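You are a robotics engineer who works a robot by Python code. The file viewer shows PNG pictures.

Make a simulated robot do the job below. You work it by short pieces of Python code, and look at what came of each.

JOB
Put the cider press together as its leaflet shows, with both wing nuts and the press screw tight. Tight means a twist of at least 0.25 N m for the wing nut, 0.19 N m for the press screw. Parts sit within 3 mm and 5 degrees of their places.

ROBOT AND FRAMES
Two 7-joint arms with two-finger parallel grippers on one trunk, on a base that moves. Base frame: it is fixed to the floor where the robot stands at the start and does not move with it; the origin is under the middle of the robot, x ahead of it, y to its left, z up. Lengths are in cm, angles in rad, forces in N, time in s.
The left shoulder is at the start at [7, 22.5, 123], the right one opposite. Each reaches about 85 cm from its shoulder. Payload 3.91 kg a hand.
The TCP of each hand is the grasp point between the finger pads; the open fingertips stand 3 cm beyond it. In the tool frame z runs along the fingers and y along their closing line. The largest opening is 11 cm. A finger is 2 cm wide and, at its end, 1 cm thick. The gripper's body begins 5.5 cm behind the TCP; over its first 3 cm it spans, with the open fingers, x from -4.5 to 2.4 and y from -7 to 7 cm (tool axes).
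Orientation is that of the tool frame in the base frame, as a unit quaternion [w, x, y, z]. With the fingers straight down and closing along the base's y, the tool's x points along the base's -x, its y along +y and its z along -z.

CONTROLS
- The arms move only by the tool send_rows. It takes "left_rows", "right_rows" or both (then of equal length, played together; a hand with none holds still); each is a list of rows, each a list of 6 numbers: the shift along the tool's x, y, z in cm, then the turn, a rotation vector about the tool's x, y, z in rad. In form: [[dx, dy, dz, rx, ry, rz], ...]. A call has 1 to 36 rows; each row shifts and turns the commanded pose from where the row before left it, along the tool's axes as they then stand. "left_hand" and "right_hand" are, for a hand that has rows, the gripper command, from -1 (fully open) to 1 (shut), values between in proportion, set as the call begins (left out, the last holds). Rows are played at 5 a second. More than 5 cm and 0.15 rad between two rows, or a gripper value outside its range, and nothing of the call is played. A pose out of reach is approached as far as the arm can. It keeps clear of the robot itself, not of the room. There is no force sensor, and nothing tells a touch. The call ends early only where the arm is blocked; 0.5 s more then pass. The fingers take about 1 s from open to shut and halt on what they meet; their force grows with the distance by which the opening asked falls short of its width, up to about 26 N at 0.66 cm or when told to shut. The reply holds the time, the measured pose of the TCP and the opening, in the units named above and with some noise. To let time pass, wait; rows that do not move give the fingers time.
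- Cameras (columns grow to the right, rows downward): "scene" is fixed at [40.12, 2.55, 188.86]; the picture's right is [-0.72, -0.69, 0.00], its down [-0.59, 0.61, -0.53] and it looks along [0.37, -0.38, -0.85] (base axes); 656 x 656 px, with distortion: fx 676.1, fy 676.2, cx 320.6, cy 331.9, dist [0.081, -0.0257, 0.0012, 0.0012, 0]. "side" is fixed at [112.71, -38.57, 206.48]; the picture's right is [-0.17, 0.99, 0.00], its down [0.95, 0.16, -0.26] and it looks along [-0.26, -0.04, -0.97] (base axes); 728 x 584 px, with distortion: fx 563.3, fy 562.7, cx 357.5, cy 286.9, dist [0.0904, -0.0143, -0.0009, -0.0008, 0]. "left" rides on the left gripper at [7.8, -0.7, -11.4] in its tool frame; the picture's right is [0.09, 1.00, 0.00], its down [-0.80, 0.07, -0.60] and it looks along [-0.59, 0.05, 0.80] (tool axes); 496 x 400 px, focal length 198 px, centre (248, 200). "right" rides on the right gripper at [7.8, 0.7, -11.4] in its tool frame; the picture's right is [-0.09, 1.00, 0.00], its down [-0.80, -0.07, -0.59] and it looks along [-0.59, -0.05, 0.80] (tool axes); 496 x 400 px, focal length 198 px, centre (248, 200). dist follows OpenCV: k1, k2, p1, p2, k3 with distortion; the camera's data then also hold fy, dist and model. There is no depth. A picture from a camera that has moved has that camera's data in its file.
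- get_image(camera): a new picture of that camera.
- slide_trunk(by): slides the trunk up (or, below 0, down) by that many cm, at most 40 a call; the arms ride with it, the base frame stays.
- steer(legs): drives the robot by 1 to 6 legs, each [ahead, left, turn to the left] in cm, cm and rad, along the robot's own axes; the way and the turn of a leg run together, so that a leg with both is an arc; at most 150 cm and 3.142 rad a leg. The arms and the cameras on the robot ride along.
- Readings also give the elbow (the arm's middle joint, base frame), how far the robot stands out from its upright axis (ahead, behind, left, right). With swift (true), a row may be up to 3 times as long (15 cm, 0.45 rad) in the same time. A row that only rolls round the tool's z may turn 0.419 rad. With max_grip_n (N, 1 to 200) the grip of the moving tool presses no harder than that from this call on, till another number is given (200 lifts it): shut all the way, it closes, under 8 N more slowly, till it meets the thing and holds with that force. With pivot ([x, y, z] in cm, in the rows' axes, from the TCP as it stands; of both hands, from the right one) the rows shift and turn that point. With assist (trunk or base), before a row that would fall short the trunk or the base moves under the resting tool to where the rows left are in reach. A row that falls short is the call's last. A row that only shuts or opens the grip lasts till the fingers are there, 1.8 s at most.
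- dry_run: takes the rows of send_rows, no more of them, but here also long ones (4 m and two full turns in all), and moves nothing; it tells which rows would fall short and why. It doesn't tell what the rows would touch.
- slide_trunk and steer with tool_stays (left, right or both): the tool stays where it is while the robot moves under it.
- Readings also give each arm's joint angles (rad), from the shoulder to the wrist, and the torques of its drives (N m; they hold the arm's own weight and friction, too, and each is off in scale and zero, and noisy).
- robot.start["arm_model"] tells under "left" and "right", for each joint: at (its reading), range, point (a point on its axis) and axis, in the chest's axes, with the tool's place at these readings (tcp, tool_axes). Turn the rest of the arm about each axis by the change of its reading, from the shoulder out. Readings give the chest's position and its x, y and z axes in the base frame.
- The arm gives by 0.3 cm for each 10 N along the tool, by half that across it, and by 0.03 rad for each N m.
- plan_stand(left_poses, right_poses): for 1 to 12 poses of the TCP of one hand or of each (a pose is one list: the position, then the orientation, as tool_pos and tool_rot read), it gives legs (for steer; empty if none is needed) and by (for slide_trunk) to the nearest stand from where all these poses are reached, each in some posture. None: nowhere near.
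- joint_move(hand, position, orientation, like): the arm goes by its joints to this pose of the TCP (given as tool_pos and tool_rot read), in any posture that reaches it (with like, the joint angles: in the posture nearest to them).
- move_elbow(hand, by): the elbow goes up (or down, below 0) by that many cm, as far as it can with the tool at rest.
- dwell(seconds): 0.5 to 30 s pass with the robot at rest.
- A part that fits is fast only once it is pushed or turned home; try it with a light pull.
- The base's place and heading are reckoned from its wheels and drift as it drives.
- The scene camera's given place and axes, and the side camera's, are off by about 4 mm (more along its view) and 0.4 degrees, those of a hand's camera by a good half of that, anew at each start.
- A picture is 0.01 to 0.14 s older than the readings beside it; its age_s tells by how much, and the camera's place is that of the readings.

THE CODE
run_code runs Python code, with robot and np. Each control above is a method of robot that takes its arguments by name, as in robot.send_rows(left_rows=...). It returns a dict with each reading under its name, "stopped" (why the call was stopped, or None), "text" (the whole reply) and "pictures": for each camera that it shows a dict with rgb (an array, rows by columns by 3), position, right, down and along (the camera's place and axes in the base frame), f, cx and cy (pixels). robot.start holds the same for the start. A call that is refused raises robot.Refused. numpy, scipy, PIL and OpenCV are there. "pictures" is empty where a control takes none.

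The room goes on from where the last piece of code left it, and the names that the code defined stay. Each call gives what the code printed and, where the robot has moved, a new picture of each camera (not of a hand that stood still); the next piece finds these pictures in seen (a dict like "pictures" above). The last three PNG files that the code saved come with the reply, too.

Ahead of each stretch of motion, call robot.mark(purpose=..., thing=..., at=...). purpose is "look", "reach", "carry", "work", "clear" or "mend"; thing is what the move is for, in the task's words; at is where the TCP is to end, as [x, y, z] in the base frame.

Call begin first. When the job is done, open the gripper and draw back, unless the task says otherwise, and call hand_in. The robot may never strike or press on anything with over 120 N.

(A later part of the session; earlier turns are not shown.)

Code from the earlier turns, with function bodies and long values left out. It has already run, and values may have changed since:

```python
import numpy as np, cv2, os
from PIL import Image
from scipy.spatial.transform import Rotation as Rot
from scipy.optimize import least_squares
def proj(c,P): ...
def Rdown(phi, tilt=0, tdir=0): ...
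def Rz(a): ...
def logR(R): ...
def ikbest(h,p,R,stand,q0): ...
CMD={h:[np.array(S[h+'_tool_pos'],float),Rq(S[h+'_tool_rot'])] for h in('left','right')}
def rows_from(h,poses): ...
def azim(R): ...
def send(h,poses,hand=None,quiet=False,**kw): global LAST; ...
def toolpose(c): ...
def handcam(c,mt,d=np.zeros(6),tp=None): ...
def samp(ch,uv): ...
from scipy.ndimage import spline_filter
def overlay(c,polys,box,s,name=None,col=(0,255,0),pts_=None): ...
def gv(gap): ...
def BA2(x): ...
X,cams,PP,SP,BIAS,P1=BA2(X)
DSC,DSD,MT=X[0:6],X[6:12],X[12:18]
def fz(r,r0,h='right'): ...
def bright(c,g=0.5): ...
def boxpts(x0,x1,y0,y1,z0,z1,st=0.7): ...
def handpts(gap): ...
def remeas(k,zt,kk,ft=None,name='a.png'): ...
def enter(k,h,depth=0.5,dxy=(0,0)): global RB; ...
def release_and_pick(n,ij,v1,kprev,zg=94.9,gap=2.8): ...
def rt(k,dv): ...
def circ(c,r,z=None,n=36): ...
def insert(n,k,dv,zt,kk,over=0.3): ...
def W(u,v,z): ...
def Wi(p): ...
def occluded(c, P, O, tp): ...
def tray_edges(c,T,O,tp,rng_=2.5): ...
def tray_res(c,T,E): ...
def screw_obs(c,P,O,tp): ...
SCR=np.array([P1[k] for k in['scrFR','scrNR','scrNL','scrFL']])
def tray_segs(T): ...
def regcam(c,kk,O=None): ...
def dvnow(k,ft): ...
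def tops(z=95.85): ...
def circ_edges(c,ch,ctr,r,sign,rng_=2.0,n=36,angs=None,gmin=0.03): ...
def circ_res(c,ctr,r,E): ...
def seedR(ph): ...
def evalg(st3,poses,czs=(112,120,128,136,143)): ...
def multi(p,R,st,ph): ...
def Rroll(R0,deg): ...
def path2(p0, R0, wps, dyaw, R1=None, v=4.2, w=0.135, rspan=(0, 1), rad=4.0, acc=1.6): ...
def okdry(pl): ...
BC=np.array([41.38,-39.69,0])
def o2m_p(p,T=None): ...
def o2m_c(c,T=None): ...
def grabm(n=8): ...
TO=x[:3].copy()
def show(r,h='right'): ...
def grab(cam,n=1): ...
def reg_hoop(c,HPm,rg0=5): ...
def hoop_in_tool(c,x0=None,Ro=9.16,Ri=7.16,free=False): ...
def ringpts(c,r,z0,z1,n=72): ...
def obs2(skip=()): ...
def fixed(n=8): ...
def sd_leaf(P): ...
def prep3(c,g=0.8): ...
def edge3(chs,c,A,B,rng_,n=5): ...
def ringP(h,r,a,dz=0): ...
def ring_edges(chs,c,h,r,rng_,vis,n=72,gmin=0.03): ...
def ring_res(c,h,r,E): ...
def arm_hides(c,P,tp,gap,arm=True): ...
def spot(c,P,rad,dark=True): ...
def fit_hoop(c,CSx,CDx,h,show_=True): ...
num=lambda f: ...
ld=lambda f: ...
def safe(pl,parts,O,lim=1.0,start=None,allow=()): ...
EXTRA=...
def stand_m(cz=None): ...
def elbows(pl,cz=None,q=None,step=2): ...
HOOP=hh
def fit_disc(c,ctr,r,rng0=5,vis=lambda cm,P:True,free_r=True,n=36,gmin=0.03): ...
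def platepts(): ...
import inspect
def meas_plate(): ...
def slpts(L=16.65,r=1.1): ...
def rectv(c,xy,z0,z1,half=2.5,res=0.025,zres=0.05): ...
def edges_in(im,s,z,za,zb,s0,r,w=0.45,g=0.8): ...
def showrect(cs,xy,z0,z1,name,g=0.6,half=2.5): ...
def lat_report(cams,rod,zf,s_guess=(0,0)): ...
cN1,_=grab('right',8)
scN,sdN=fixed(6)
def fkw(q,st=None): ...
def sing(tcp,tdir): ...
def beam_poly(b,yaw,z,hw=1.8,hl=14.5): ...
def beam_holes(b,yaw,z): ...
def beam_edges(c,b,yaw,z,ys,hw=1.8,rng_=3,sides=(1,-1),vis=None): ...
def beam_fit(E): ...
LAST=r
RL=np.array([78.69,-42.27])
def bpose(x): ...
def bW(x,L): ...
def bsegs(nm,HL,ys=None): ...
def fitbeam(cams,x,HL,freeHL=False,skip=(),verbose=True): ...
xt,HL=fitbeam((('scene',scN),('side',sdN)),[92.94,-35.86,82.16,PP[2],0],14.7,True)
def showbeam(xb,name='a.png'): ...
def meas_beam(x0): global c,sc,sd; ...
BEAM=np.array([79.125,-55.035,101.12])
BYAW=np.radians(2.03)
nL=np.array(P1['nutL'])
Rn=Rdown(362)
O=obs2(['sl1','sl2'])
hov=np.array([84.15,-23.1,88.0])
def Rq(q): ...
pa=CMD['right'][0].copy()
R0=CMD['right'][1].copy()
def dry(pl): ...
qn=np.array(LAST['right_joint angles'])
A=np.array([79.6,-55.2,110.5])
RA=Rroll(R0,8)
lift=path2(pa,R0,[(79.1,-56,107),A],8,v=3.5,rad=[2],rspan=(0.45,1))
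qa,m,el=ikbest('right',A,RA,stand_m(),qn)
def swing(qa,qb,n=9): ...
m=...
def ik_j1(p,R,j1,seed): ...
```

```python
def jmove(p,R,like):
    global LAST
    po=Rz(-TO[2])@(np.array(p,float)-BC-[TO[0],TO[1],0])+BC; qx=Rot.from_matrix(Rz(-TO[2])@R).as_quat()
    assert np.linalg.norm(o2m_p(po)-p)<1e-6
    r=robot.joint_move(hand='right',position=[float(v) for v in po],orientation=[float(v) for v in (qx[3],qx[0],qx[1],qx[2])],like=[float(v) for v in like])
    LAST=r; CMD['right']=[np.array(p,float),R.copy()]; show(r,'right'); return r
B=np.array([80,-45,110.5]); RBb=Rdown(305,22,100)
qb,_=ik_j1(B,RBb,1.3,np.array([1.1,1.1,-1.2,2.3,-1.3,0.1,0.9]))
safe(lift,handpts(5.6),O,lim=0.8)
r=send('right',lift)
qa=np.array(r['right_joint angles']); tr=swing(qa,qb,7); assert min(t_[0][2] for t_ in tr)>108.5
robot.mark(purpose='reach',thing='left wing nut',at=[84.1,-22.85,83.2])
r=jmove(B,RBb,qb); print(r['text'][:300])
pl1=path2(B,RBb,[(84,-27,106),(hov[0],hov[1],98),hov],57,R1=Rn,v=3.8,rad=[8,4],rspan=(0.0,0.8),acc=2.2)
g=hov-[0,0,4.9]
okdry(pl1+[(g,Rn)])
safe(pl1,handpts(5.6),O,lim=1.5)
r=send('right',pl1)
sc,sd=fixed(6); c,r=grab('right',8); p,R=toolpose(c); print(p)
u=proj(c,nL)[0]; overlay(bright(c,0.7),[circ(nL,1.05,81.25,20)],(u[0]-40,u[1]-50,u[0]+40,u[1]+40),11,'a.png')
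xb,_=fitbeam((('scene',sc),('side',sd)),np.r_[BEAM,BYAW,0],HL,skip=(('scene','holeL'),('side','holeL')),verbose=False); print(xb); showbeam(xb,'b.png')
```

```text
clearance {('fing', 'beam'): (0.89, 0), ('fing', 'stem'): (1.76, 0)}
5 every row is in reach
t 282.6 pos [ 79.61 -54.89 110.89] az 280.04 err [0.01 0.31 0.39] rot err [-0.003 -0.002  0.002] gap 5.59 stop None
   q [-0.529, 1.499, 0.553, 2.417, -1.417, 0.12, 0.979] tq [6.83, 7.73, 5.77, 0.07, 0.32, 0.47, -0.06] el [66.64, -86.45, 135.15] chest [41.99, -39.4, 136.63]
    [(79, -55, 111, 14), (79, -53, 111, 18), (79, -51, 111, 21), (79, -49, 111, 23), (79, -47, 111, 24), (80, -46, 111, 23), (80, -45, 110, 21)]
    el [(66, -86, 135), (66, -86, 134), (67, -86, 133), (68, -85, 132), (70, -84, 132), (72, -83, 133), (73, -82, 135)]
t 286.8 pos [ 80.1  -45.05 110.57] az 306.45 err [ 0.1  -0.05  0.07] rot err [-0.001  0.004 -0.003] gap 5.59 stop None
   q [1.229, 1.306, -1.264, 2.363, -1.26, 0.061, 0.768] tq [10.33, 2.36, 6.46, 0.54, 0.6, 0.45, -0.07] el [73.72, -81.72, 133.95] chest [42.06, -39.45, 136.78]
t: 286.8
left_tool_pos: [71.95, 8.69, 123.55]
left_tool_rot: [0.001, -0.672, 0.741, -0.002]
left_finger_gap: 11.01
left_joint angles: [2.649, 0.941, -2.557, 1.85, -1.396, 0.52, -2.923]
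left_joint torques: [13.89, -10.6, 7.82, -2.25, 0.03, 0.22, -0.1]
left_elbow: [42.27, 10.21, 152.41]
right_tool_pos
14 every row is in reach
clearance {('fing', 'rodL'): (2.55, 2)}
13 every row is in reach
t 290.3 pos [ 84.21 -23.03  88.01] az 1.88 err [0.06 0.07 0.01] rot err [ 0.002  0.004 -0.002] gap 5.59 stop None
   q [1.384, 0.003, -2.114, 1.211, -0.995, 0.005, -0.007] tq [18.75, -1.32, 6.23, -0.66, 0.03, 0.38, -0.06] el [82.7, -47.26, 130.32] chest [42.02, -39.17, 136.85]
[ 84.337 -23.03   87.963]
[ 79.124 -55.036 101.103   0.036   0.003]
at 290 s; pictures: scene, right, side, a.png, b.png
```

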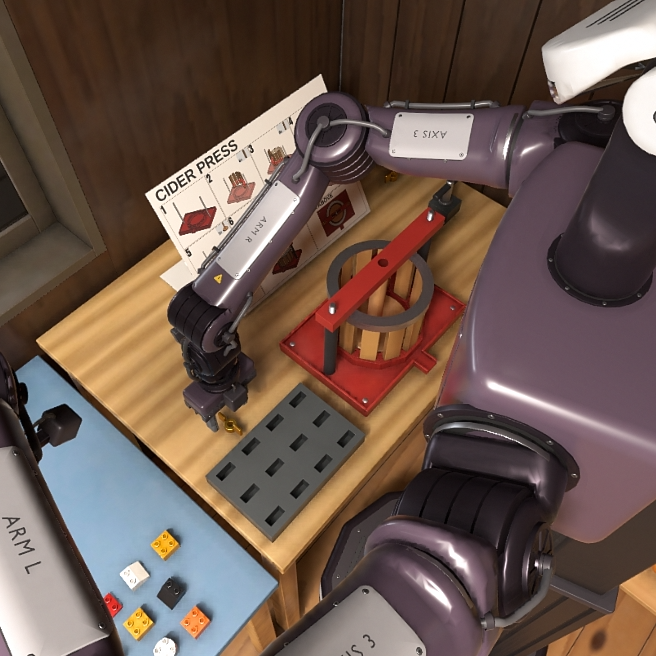

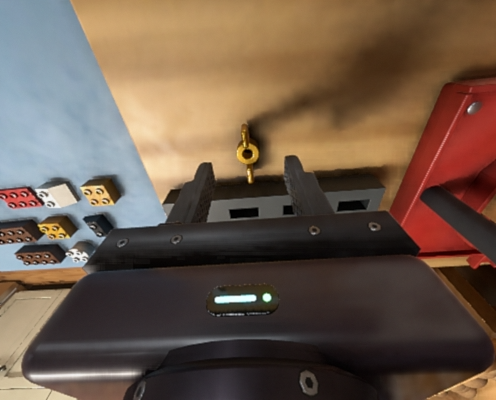

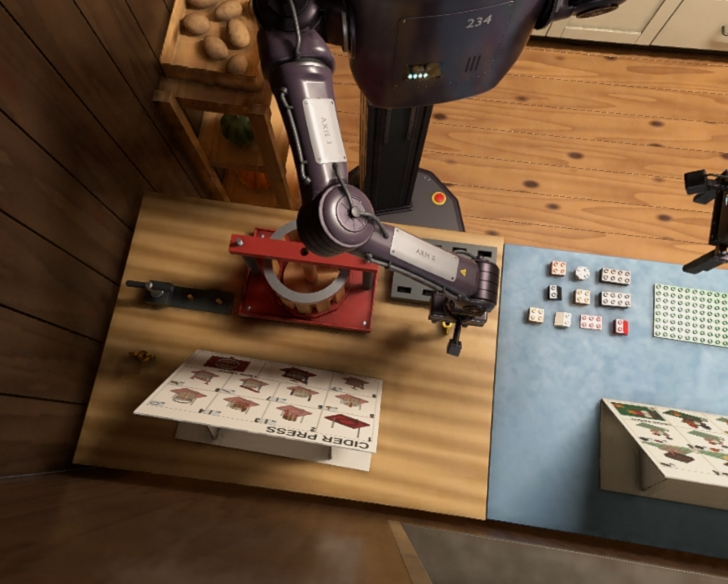

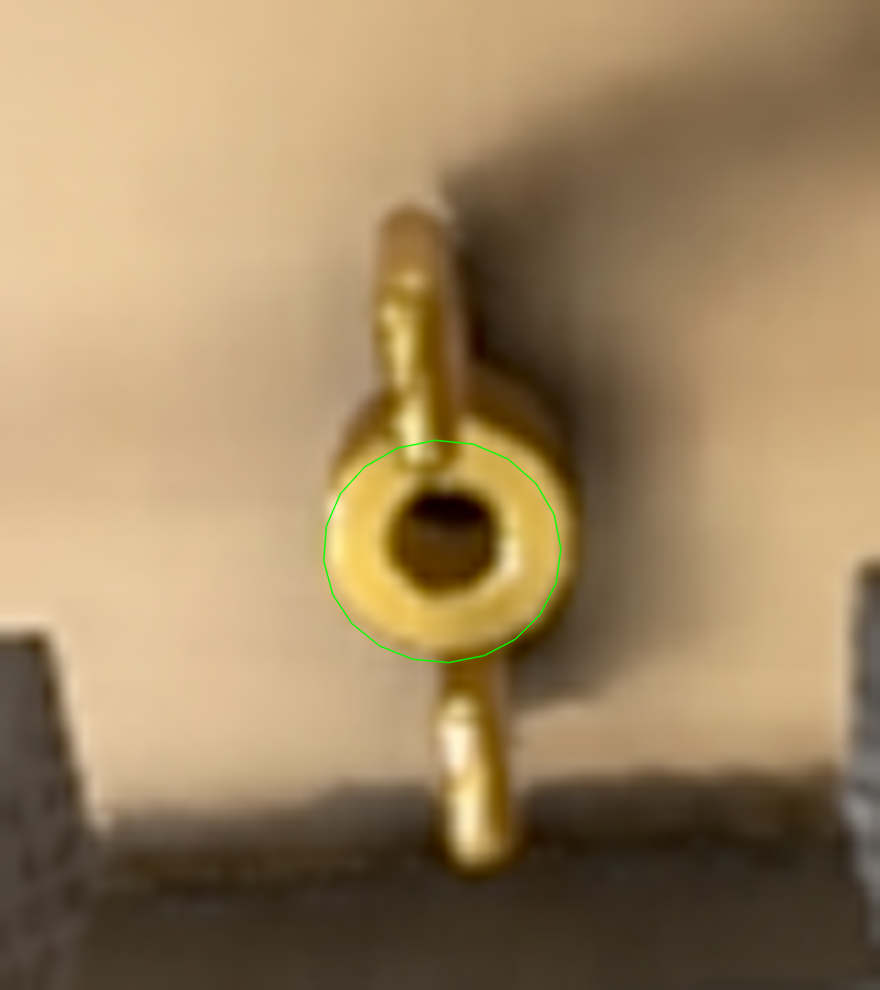

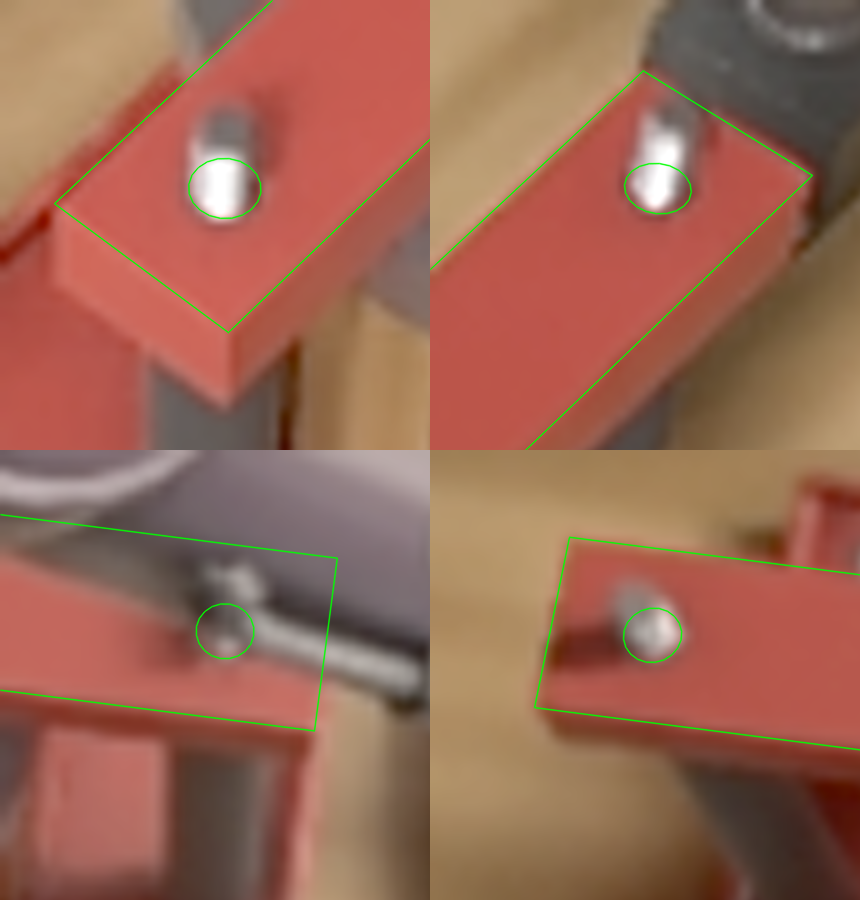

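```python
cc,tp,d,n,med=regcam(c,[],obs2(['leaf','wallR','wallB','table','tray','sl1','sl2']));print(d,n,med)
for z in (81.2,81.35,81.5):
    o=fit_disc(c,np.r_[nL[:2]+[0.1,0],z],0.5,rng0=2,n=24); print(z,'hole',o,'rel',o[0]-p)
# hub's bottom arc on the camera side
vis=lambda cm,P:(P[0]-84.2)>0.45 and abs(P[1]+22.87)>0.42
print('bottom',fit_disc(c,np.r_[84.2,-22.87,79.95],1.1,rng0=2,vis=vis,n=48,free_r=False,gmin=0.02))
# rectified views
def recth(c,ctr,z,half,res=0.01,yaw=0):
    s_=np.arange(-half,half,res); X,Y=np.meshgrid(s_,s_); L=np.stack([-Y,-X],-1).reshape(-1,2)@Rz(yaw)[:2,:2].T
    uv=proj(c,np.c_[L+ctr[:2],np.full(len(L),z)])
    im=np.stack([samp(spline_filter(c['rgb'][...,k].astype(float),3),uv).reshape(X.shape) for k in range(3)],-1)
    im=((np.clip(im,0,255)/255.)**0.75*255).astype(np.uint8).copy()
    for v in np.arange(-3,3.1,1):
        j=int((v+half)/res); im[::8,j]=(0,255,0); im[j,::8]=(0,255,0)
    return im
o=fit_disc(c,np.r_[nL[:2]+[0.1,0],81.35],0.5,rng0=2,n=24)
Image.fromarray(np.hstack([recth(c,o[0],81.35,3.5,0.0125),recth(c,o[0],82.2,3.5,0.0125)])).save('a.png')
# side view of the right nut, on the vertical plane through its wings
nR=np.array(P1['nutR'])
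def rectp(c,xy,yaw,z0,z1,half=3.5,res=0.0125):
    s_=np.arange(-half,half,res); z=np.arange(z1,z0,-res); S,Z=np.meshgrid(s_,z)
    uv=proj(c,np.c_[xy[0]+S.ravel()*np.cos(yaw),xy[1]+S.ravel()*np.sin(yaw),Z.ravel()])
    im=np.stack([samp(spline_filter(c['rgb'][...,k].astype(float),3),uv).reshape(S.shape) for k in range(3)],-1)
    im=((np.clip(im,0,255)/255.)**0.75*255).astype(np.uint8).copy()
    for v in np.arange(-3,3.1,1): im[::8,int((v+half)/res)]=(0,255,0)
    for v in np.arange(np.ceil(z0+.01),z1,1): im[int((z1-v)/res),::8]=(0,255,0)
    return im
oR=fit_disc(cN1,np.r_[nR[:2]+[-0.15,-0.2],81.35],0.5,rng0=2,n=24,gmin=0.01); print(oR)
Image.fromarray(np.vstack([np.hstack([rectp(cN1,oR[0],np.radians(92),78,84),rectp(scN,nL,np.radians(2),78,84)]),np.hstack([rectp(sdN,nR,np.radians(92),78,84),rectp(scN,nR,np.radians(92),78,84)])])).save('b.png')
```

```text
[-0.082  0.     0.016 -0.     0.    -0.001] (0, 0, 1) 0.11646410142991942
81.2 hole (array([ 84.204, -22.868,  81.2  ]), np.float64(0.5008694761447247), 24, np.float64(0.09689160503579078)) rel [-0.133  0.162 -6.763]
81.35 hole (array([ 84.269, -22.872,  81.35 ]), np.float64(0.4968428325369257), 24, np.float64(0.09179875025237709)) rel [-0.068  0.157 -6.613]
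81.5 hole (array([ 84.336, -22.877,  81.5  ]), np.float64(0.49316715042565534), 24, np.float64(0.08450835162003828)) rel [-0.001  0.153 -6.463]
bottom (array([ 84.229, -22.934,  79.95 ]), np.float64(1.0999963935103552), 13, np.float64(0.07748567567832557))
(array([102.401, -88.523,  81.35 ]), np.float64(0.5239334412224267), 19, np.float64(0.11881840120683299))
at 290 s; pictures: a.png, b.png
```

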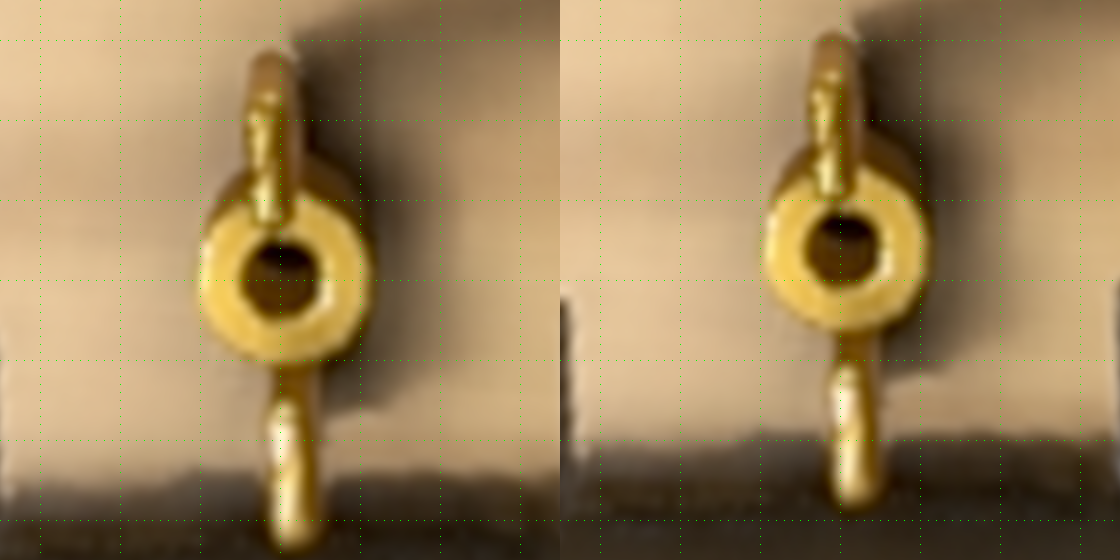

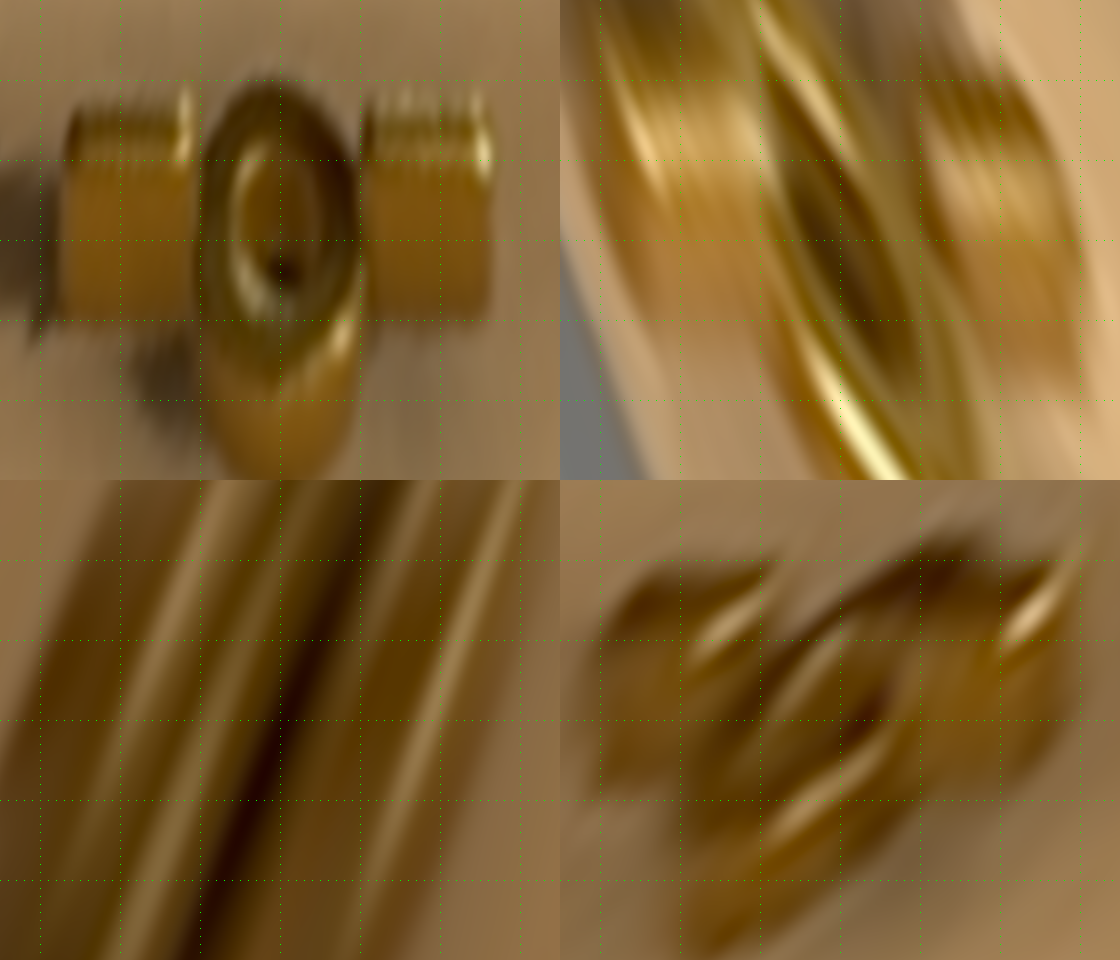

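```python
p0=CMD['right'][0].copy(); Rn=CMD['right'][1].copy(); cor=np.array([-0.10,0.12,0]); r0=LAST
pl=[(p0+cor*0.6+[0,0,-0.8],Rn),(p0+cor+[0,0,-2.3],Rn),(p0+cor+[0,0,-3.7],Rn),(p0+cor+[0,0,-4.5],Rn),(p0+cor+[0,0,-4.8],Rn)]
safe(pl,handpts(5.6),obs2(['sl1','sl2','table']),lim=1.0)
r=send('right',pl,hand=gv(4.0)); RB=r; print('fz',fz(r,r0))
def nut_in_hand(c,zs=(1.8,1.95,2.1)):
    p,R=toolpose(c); out=None
    for dz in zs:
        o=fit_disc(c,p+R@[0,0,dz],0.5,rng0=3,n=24,gmin=0.02); l=R.T@(o[0]-p); print('  dz',dz,'tool',np.round(l,3),'r %.3f'%o[1],o[2],round(o[3],2))
    return l
c,_=grab('right',6); nut_in_hand(c); p,R=toolpose(c); print(p)
overlay(bright(c,0.7),[circ(p,0.5,p[2]-1.95,20),circ(p,1.08,p[2]-1.95,20),circ(p,1.08,p[2]-3.25,20)],(200,115,300,225),9,'a.png')
```

```text
clearance {('fing', 'rack'): (2.62, 1)}
5 every row is in reach
t 291.6 pos [ 84.09 -22.9   83.44] az 2.00 err [0.04 0.08 0.24] rot err [-0.     0.006 -0.   ] gap 3.97 stop None
   q [1.274, -0.058, -2.164, 1.052, -0.929, 0.007, -0.07] tq [18.84, -2.05, 5.43, -0.42, 0.08, 0.16, -0.06] el [81.42, -45.75, 127.29] chest [42.01, -39.16, 136.85]
fz 0.6
  dz 1.8 tool [ 0.211 -0.118  1.798] r 0.539 22 0.11
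  dz 1.95 tool [ 0.127 -0.127  1.949] r 0.545 22 0.1
  dz 2.1 tool [ 0.04  -0.135  2.1  ] r 0.551 22 0.09
[ 84.103 -23.015  83.343]
at 292 s; pictures: scene, right, side, a.png
```

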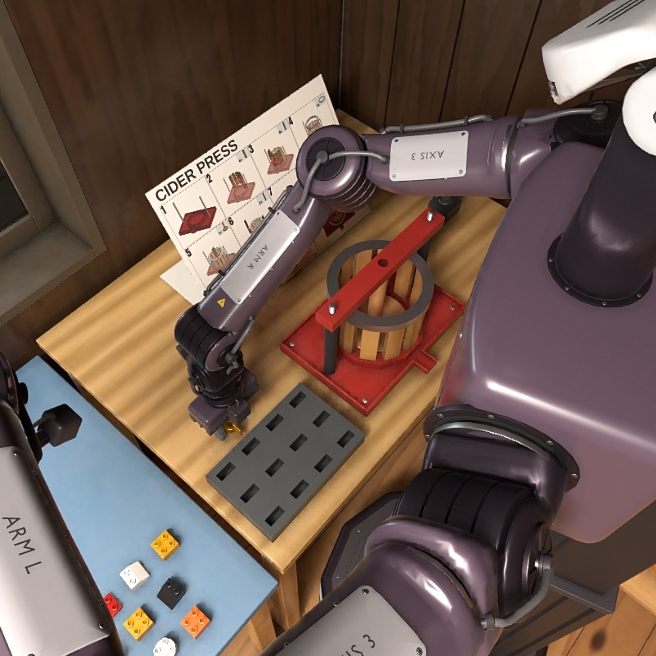

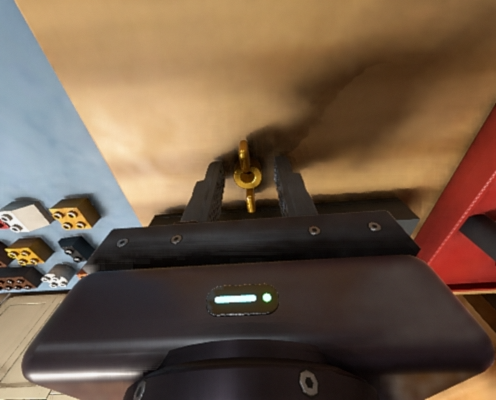

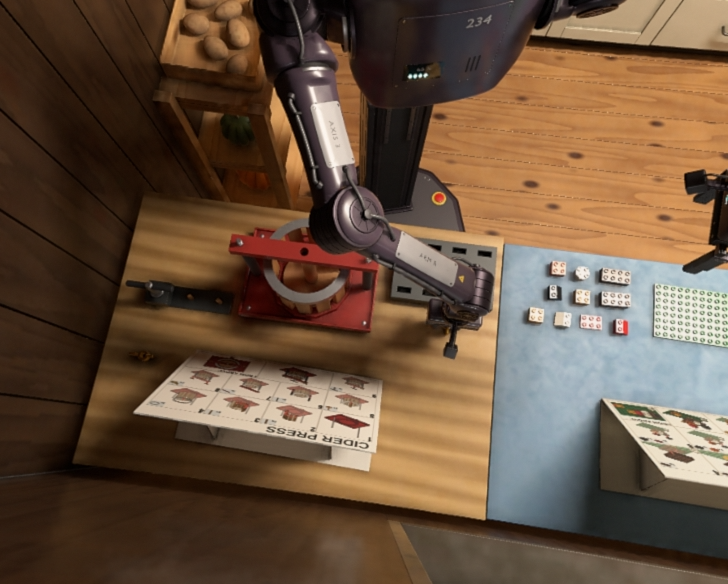

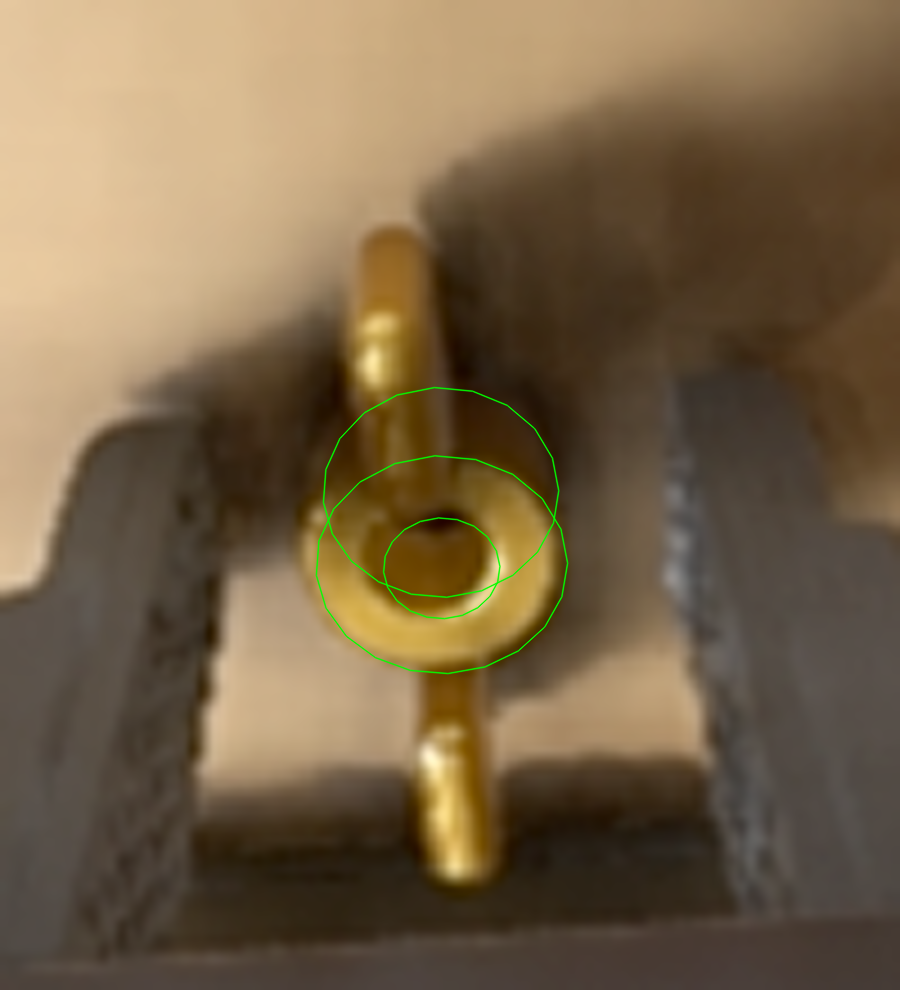

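```python
p0=CMD['right'][0].copy()
r=send('right',[(p0+[0,0.05,-0.2],Rn),(p0+[0,0.05,-0.2],Rn),(p0+[0,0.05,-0.2],Rn),(p0+[0,0.05,-0.2],Rn),(p0+[0,0.05,-0.2],Rn)],hand=1.0); print('fz',fz(r,RB))
c,r=grab('right',8); nut_in_hand(c); p,R=toolpose(c); print(p,r['right_finger_gap']); cNG=c
overlay(bright(c,0.7),[circ(p,0.5,p[2]-1.95,20),circ(p,1.08,p[2]-1.95,20),circ(p,1.08,p[2]-3.25,20)],(200,115,300,225),9,'a.png')
```

```text
t 292.7 pos [ 83.95 -22.87  83.07] az 1.88 err [-0.1   0.06  0.07] rot err [-0.002  0.006 -0.002] gap 2.12 stop None
   q [1.267, -0.065, -2.166, 1.035, -0.927, 0.012, -0.075] tq [18.0, -1.67, 4.97, -1.05, -0.11, 0.26, -0.04] el [80.95, -45.43, 126.92] chest [42.01, -39.16, 136.85]
fz 2.2
  dz 1.8 tool [-0.011 -0.029  1.8  ] r 0.530 23 0.23
  dz 1.95 tool [-0.099 -0.036  1.951] r 0.536 23 0.23
  dz 2.1 tool [-0.188 -0.043  2.102] r 0.542 23 0.21
Traceback (most recent call last):
  File "code132", line 3, in <module>
    c,r=grab('right',8); nut_in_hand(c); p,R=toolpose(c); print(p,r['right_finger_gap']); cNG=c
                                                                  ~^^^^^^^^^^^^^^^^^^^^
KeyError: 'right_finger_gap'
at 293 s; pictures: scene, right, side
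```

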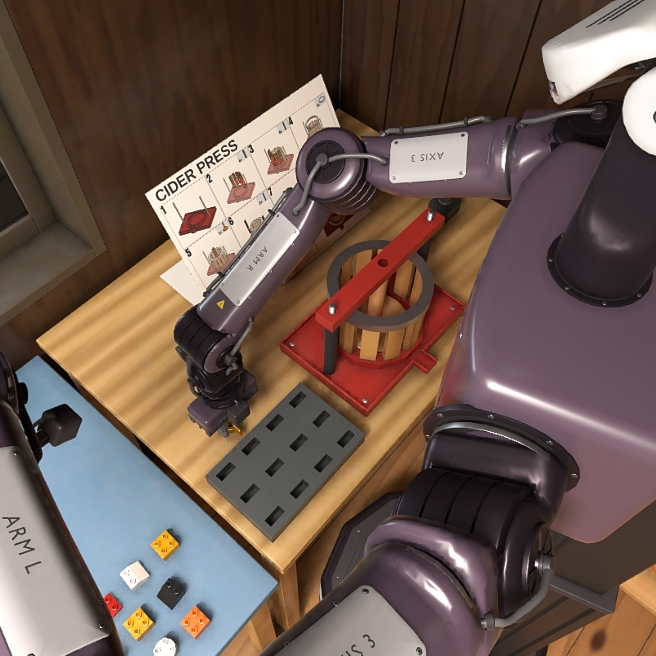

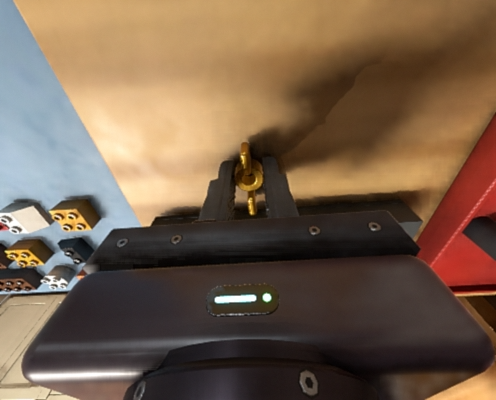

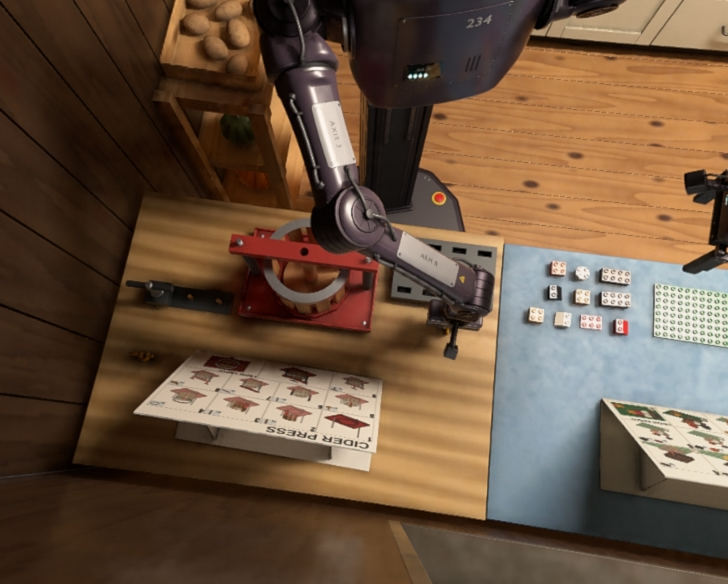

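```python
cNG=c
parts=dict(handpts(2.2)); parts['nut']=np.vstack([boxpts(-2.65,2.65,-0.3,0.3,0.75,2.8),boxpts(-1.1,1.1,-1.1,1.1,1.9,3.2)])
p0=CMD['right'][0].copy(); Rn=CMD['right'][1].copy()
e=np.array([RL[0]+0.0,RL[1]-0.3,106.8])
pl=path2(p0,Rn,[(p0[0],p0[1],107.5),(e[0]+0.5,e[1]+1.5,107.8),e],170,v=3.8,w=0.146,rad=[14,1.5],rspan=(0.03,0.99))
O=obs2(['sl1','sl2','table'])
safe(pl,parts,O,lim=0.6); elbows(pl,136.7,step=3)
robot.mark(purpose='carry',thing='left wing nut',at=[78.7,-42.3,105.5])
r=send('right',pl); RH=r; print(r["right joints allow a turn about the tool's z of"])
sc,sd=fixed(8); c,_=grab('right',8); p,R=toolpose(c); print(p); nut_in_hand(c)
top=bW(np.r_[BEAM,BYAW,0],[(1.8,14.75,0),(1.8,5,0),(-1.8,5,0),(-1.8,14.75,0)])
overlay(bright(c,0.7),[top,circ(RL,0.5,102.9,20),circ(RL,0.57,101.1,20)],(180,95,320,225),7,'a.png')
showrect([c,sc,sd],RL,97,111,'b.png',half=2.5)
```

```text
clearance {('nut', 'rodL'): (0.75, 22), ('nut', 'rack'): (0.96, 1), ('fing', 'rodL'): (1.0, 22), ('fing', 'rack'): (2.48, 1), ('nut', 'beam'): (2.48, 22), ('fing', 'beam'): (2.68, 22)}
23 every row is in reach
margin,elbow [(0.4, 80, -48, 124), (0.42, 83, -48, 132), (0.44, 83, -48, 137), (0.44, 83, -49, 142), (0.44, 83, -52, 145), (0.43, 83, -55, 147), (0.42, 83, -60, 148), (0.27, 82, -68, 145), (0.24, 82, -68, 146)]
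t 297.8 pos [ 78.64 -42.45 106.75] az 171.91 err [-0.05  0.12 -0.05] rot err [-0.004  0.006 -0.002] gap 2.12 stop None
   q [2.138, 0.611, -2.323, 2.302, -0.981, 0.098, -2.697] tq [13.0, -1.7, 5.43, -2.01, -0.04, 0.33, -0.05] el [82.05, -66.14, 149.09] chest [42.02, -39.26, 136.61]
[5.76, -0.349]
[ 78.929 -42.38  106.827]
  dz 1.8 tool [-0.008 -0.047  1.8  ] r 0.578 23 0.1
  dz 1.95 tool [-0.096 -0.054  1.95 ] r 0.584 23 0.1
  dz 2.1 tool [-0.183 -0.062  2.1  ] r 0.592 23 0.1
at 298 s; pictures: scene, right, side, a.png, b.png
```

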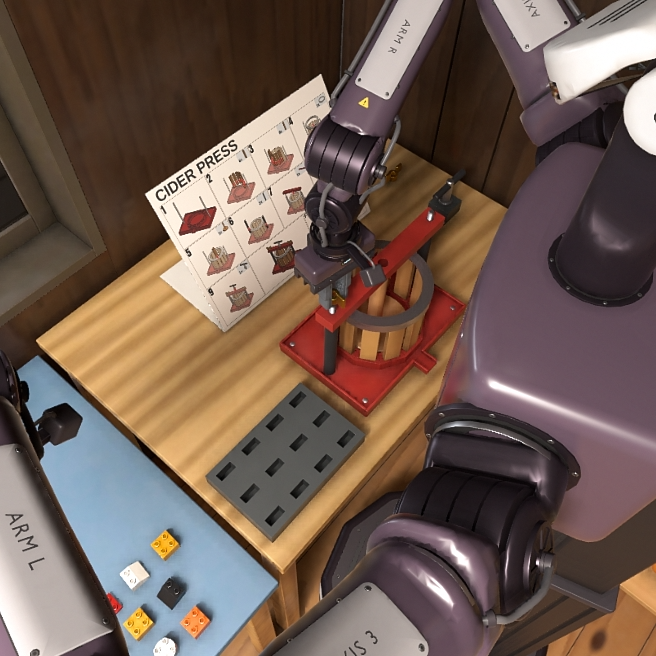

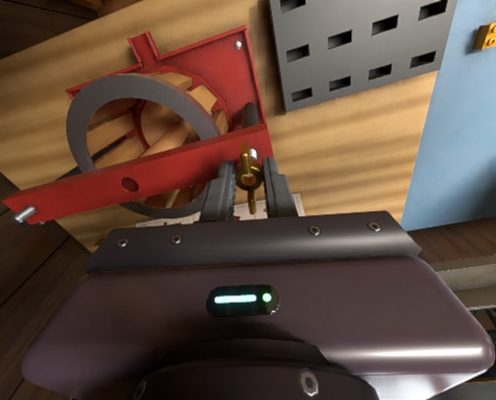

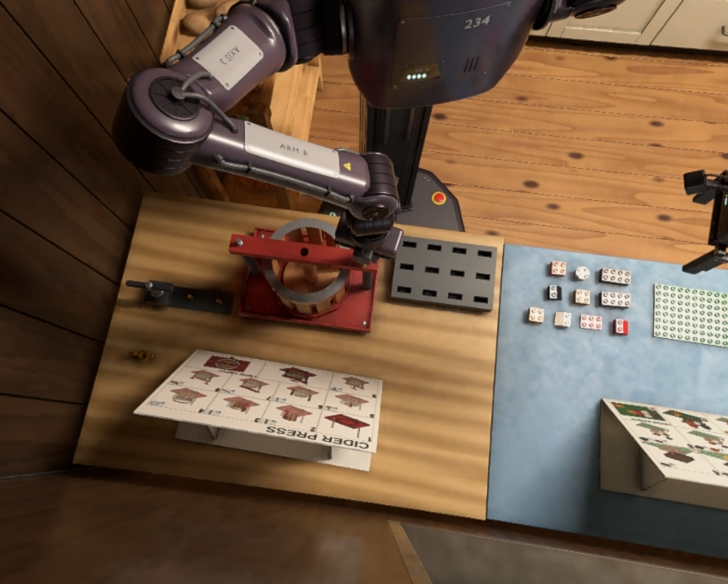

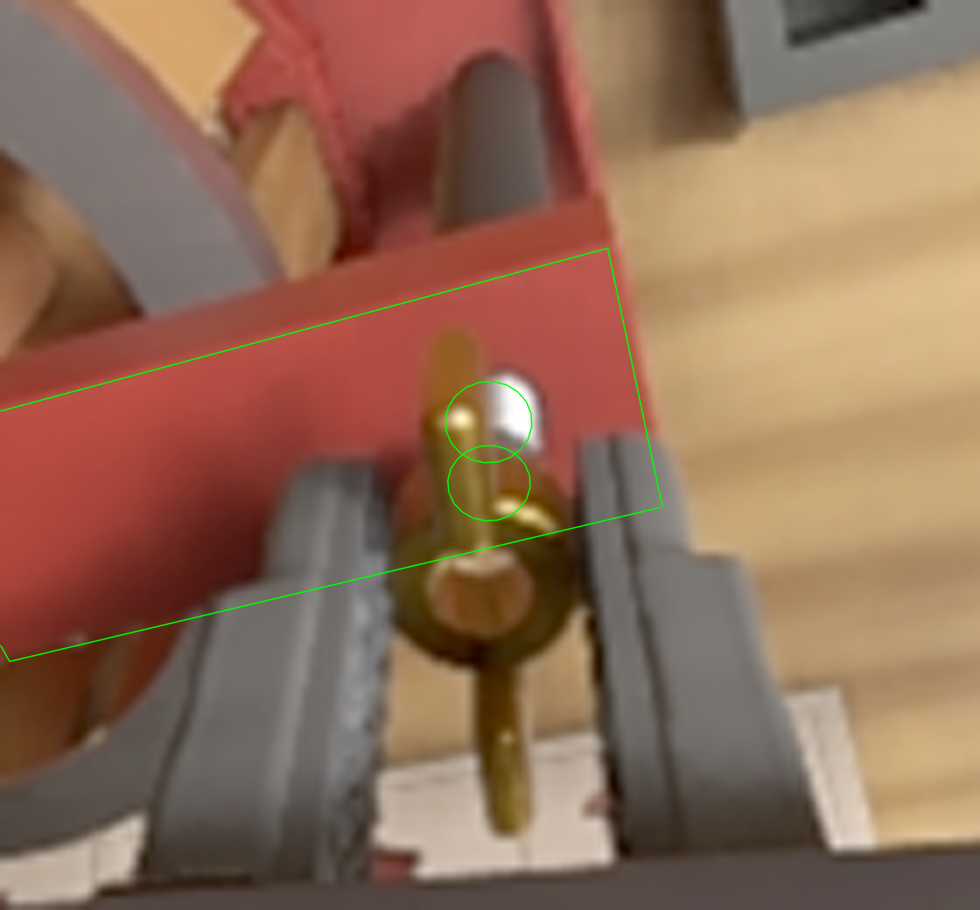

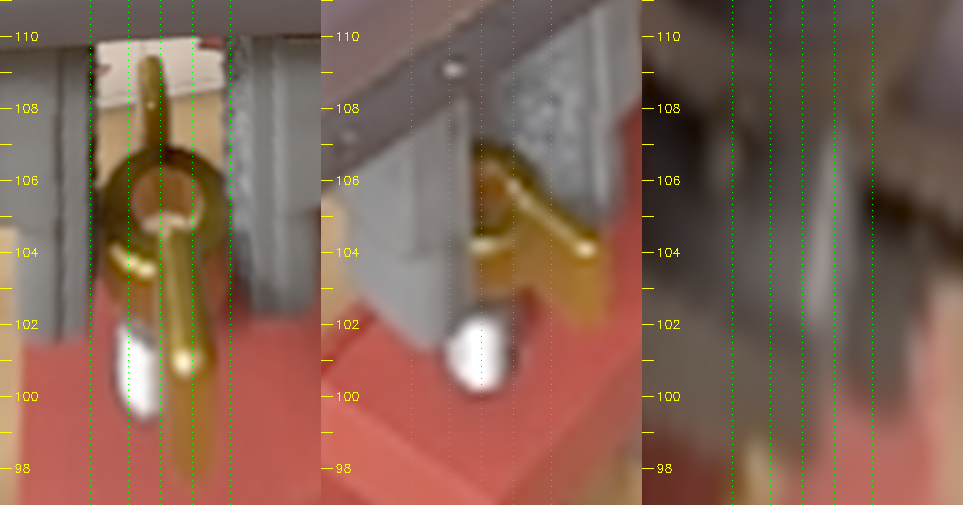

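```python
XB=np.array([79.124,-55.036,101.10,np.radians(2.04),0])
def handmask(u,gap=2.2,nut=True):
    x,y=u
    if y>213-(x-248)*0.045-4: return False
    hw=33+gap*9.5
    if abs(x-249)<hw and y>150 and abs(x-249)>gap*5.5-6: return False
    if nut and abs(x-248)<22 and y>134: return False
    return 3<x<492 and 3<y
def regbeam(c,gap=2.2,nut=True,verbose=True,extra=None,hole=True):
    tp=toolpose(c); chs=prep3(c); d=np.zeros(6); cl=bpose(XB).T@(c['position']-XB[:3]); S=[]
    for sx in (1,-1):
        for y in np.arange(-14.1,14.2,0.8):
            S.append(('T%d'%sx,(sx*1.8,y-.35,0),(sx*1.8,y+.35,0),0.5 if cl[0]*sx>1.8 else 1))
            if cl[0]*sx>3.0: S.append(('B%d'%sx,(sx*1.8,y-.35,-2.2),(sx*1.8,y+.35,-2.2),1))
    for sy in (1,-1):
        for x in np.arange(-1.4,1.5,0.4):
            S.append(('E%d'%sy,(x-.18,sy*14.76,0),(x+.18,sy*14.76,0),0.5 if cl[1]*sy>14.76 else 1))
            if cl[1]*sy>16: S.append(('EB%d'%sy,(x-.18,sy*14.76,-2.2),(x+.18,sy*14.76,-2.2),1))
    if hole:
        for a in np.linspace(0,2*np.pi,20,endpoint=False): S.append(('H',(.85*np.cos(a-.13),.85*np.sin(a-.13),0),(.85*np.cos(a+.13),.85*np.sin(a+.13),0),1))
    S=[(t_,bW(XB,A)[0],bW(XB,B)[0],w) for t_,A,B,w in S]
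    for a in np.linspace(0,2*np.pi,48,endpoint=False):
        Pp=ringP(HOOP,9.16,[a-.05,a+.05]); m_=Pp.mean(0); v_=m_-c['position']
        ray=c['position']+v_*np.linspace(0.3,0.97,60)[:,None]
        if min(EXTRA['beam'](ray).min(),EXTRA['slL'](ray).min(),EXTRA['slR'](ray).min())<0.5: continue
        if (m_[:2]-HOOP[:2])@v_[:2]<0: continue     # only the side where the top edge is the outline
        S.append(('hoop',Pp[0],Pp[1],0.5))
    O_=obs2(['leaf','wallR','wallB','table','tray','sl1','sl2','rack'])
    for rg in (4,1.5,1.0):
        cc=handcam(c,MT,d,tp); E=[]
        for tag,A,B,w in S:
            m_=(A+B)/2
            if (m_-cc['position'])@cc['along']<3 or not handmask(proj(cc,m_)[0],gap,nut): continue
            if extra is not None and extra(cc,m_): continue
            if rg==4 and w<1 and tag!='hoop': continue
            e=edge3(chs,cc,A,B,rg if tag[0]!='B' else min(rg,2.5))
            if e and e[2]>0.02: E.append((tag,m_,e[0],e[1],w))
        so=[(i,screw_obs(cc,SCR[i],O_,tp)) for i in range(4)]; so=[o for o in so if o[1] is not None and handmask(o[1],gap,nut)]
        M=np.array([e[1] for e in E]); U=np.array([e[2] for e in E]); N=np.array([e[3] for e in E]); Wt=np.array([e[4] for e in E])
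        def f(d):
            cc=handcam(c,MT,d,tp)
            return np.concatenate([((proj(cc,M)-U)*N).sum(1)*Wt/0.3]+[(proj(cc,SCR[i])[0]-u)/0.3 for i,u in so]+[d/[.3,.3,.2,.003,.003,.003]])
        s=least_squares(f,d,loss='soft_l1',x_scale=[1,1,1,.03,.03,.03]); d=s.x
    if verbose:
        g_={}
        for e,v in zip(E,s.fun): g_.setdefault(e[0],[]).append(v*0.3/e[4])
        print({k:(len(v),round(float(np.median(v)),2)) for k,v in g_.items()},'screws',len(so),'d',np.round(d,3))
    p,R=tp
    return handcam(c,MT,d,tp),p+d[:3],Rot.from_rotvec(d[3:]).as_matrix()@R
RODL=bW(XB,(0,12.765,1.8))[0]; RODR=bW(XB,(0,-12.765,1.8))[0]; print(RODL,RODR)
cc,p,R=regbeam(c); NIT=np.array([-0.05,-0.035,3.18]); print('tcp',p,'nut bottom - rod',p+R@NIT-RODL,'axis',R[:,2])
top=bW(XB,[(1.8,14.75,0),(1.8,5,0),(-1.8,5,0),(-1.8,14.75,0)])
overlay(bright(cc,0.7),[top,circ(RODL,0.5,101.1,20),circ(p+R@NIT,1.08,(p+R@NIT)[2],20)],(180,95,320,225),7,'a.png')
nb=p+R@NIT; u=proj(sc,nb)[0]; overlay(bright(sc,0.7),[circ(nb,1.08,nb[2],20),circ(nb,0.55,nb[2]+1.3,20),circ(nb,1.08,nb[2]+1.3,20)],(u[0]-25,u[1]-30,u[0]+30,u[1]+25),16,'b.png')
```

```text
[ 78.67  -42.279 102.9  ] [ 79.578 -67.793 102.9  ]
{'T1': (21, 0.25), 'B-1': (35, -0.26), 'T-1': (31, 0.15), 'E1': (3, 0.02), 'E-1': (6, -0.24), 'H': (20, -0.08), 'hoop': (13, 0.13)} screws 1 d [-0.055 -0.106  0.151  0.003  0.003  0.002]
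tcp [ 78.873 -42.486 106.978] nut bottom - rod [ 0.228 -0.254  0.897] axis [-0.006 -0.002 -1.   ]
at 298 s; pictures: a.png, b.png
```

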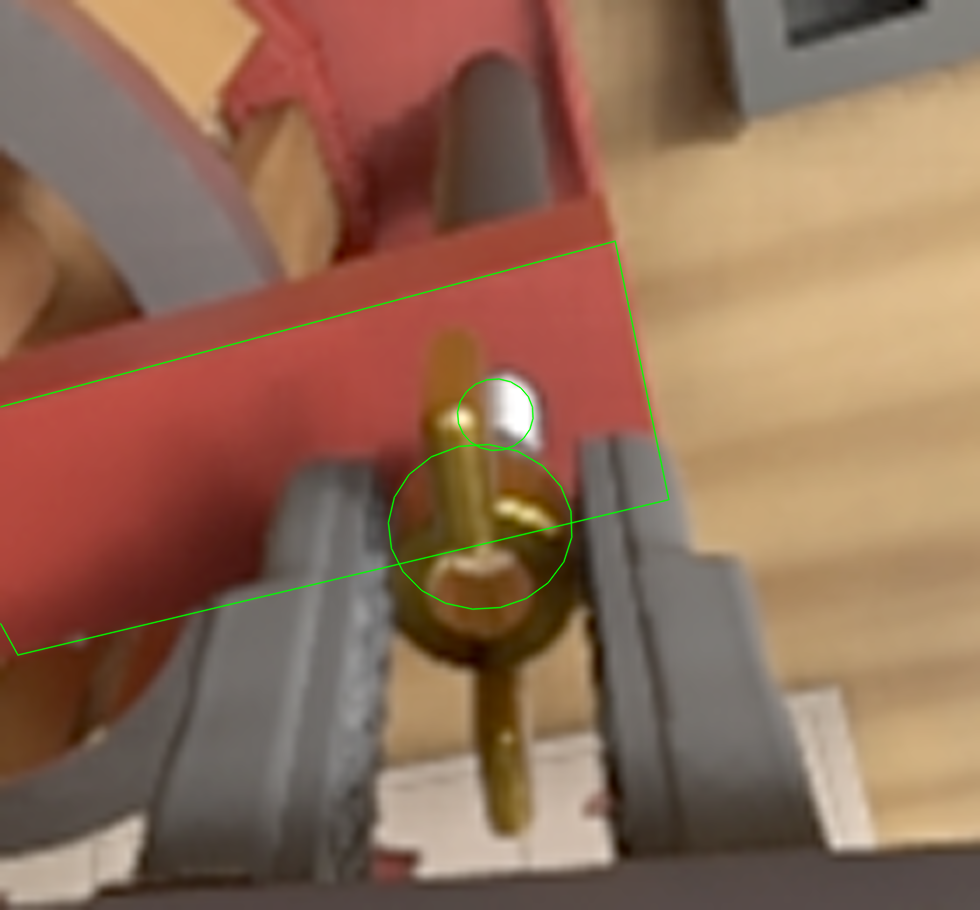

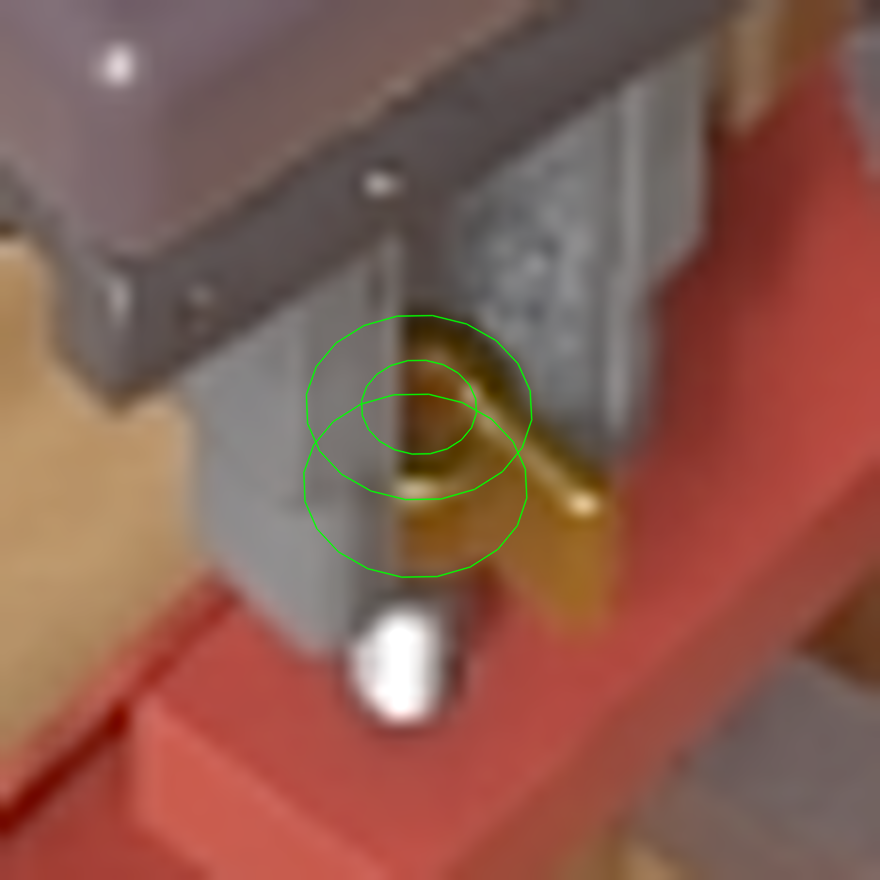

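```python
def meas_nut(ROD,gap=2.2,verbose=False,img=True):
    global c,cc,sc,sd
    c,_=grab('right',6); cc,p,R=regbeam(c,gap=gap,verbose=verbose)
    nb=p+R@NIT; print('tcp',np.round(p,3),'az %.1f'%azim(R),'tcp axis - rod',np.round((p+R@[0,0,3])[:2]-ROD[:2],3),'nut bottom - rod',np.round(nb-ROD,3),'axis',np.round(R[:,2],3))
    if img:
        top=bW(XB,[(1.8,14.75,0),(1.8,-14.75,0),(-1.8,-14.75,0),(-1.8,14.75,0)])
        top=np.vstack([np.linspace(top[i],top[(i+1)%4],40) for i in range(4)]); top=top[np.linalg.norm(top-ROD,axis=1)<7]
        overlay(bright(cc,0.7),[circ(ROD,0.5,101.1,20),circ(nb,1.08,nb[2],20)],(180,95,320,225),7,'a.png',pts_=None)
    return p,R
p0=CMD['right'][0].copy(); Rn=CMD['right'][1].copy(); cor=np.array([-0.18,0.21,0])
r=send('right',[(p0+cor*0.8+[0,0,-0.2],Rn),(p0+cor+[0,0,-0.42],Rn),(p0+cor+[0,0,-0.55],Rn)]); RH=r
p,R=meas_nut(RODL,verbose=True)
```

```text
t 298.6 pos [ 78.51 -42.27 106.27] az 171.79 err [0.   0.09 0.02] rot err [ 0.     0.    -0.004] gap 2.12 stop None
   q [2.119, 0.602, -2.327, 2.3, -0.97, 0.072, -2.69] tq [13.66, -1.26, 5.47, -1.15, 0.02, 0.21, -0.08] el [82.31, -65.69, 148.7] chest [42.01, -39.23, 136.61]
{'T1': (16, 0.18), 'B-1': (35, -0.28), 'T-1': (30, 0.13), 'E-1': (2, -0.37), 'H': (20, -0.05), 'hoop': (12, 0.06)} screws 1 d [ 0.106 -0.144  0.146  0.003  0.002  0.001]
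tcp [ 78.667 -42.236 106.406] az 172.1 tcp axis - rod [-0.002  0.05 ] nut bottom - rod [0.042 0.009 0.326] axis [ 0.     0.003 -1.   ]
at 299 s; pictures: scene, right, side, a.png
```

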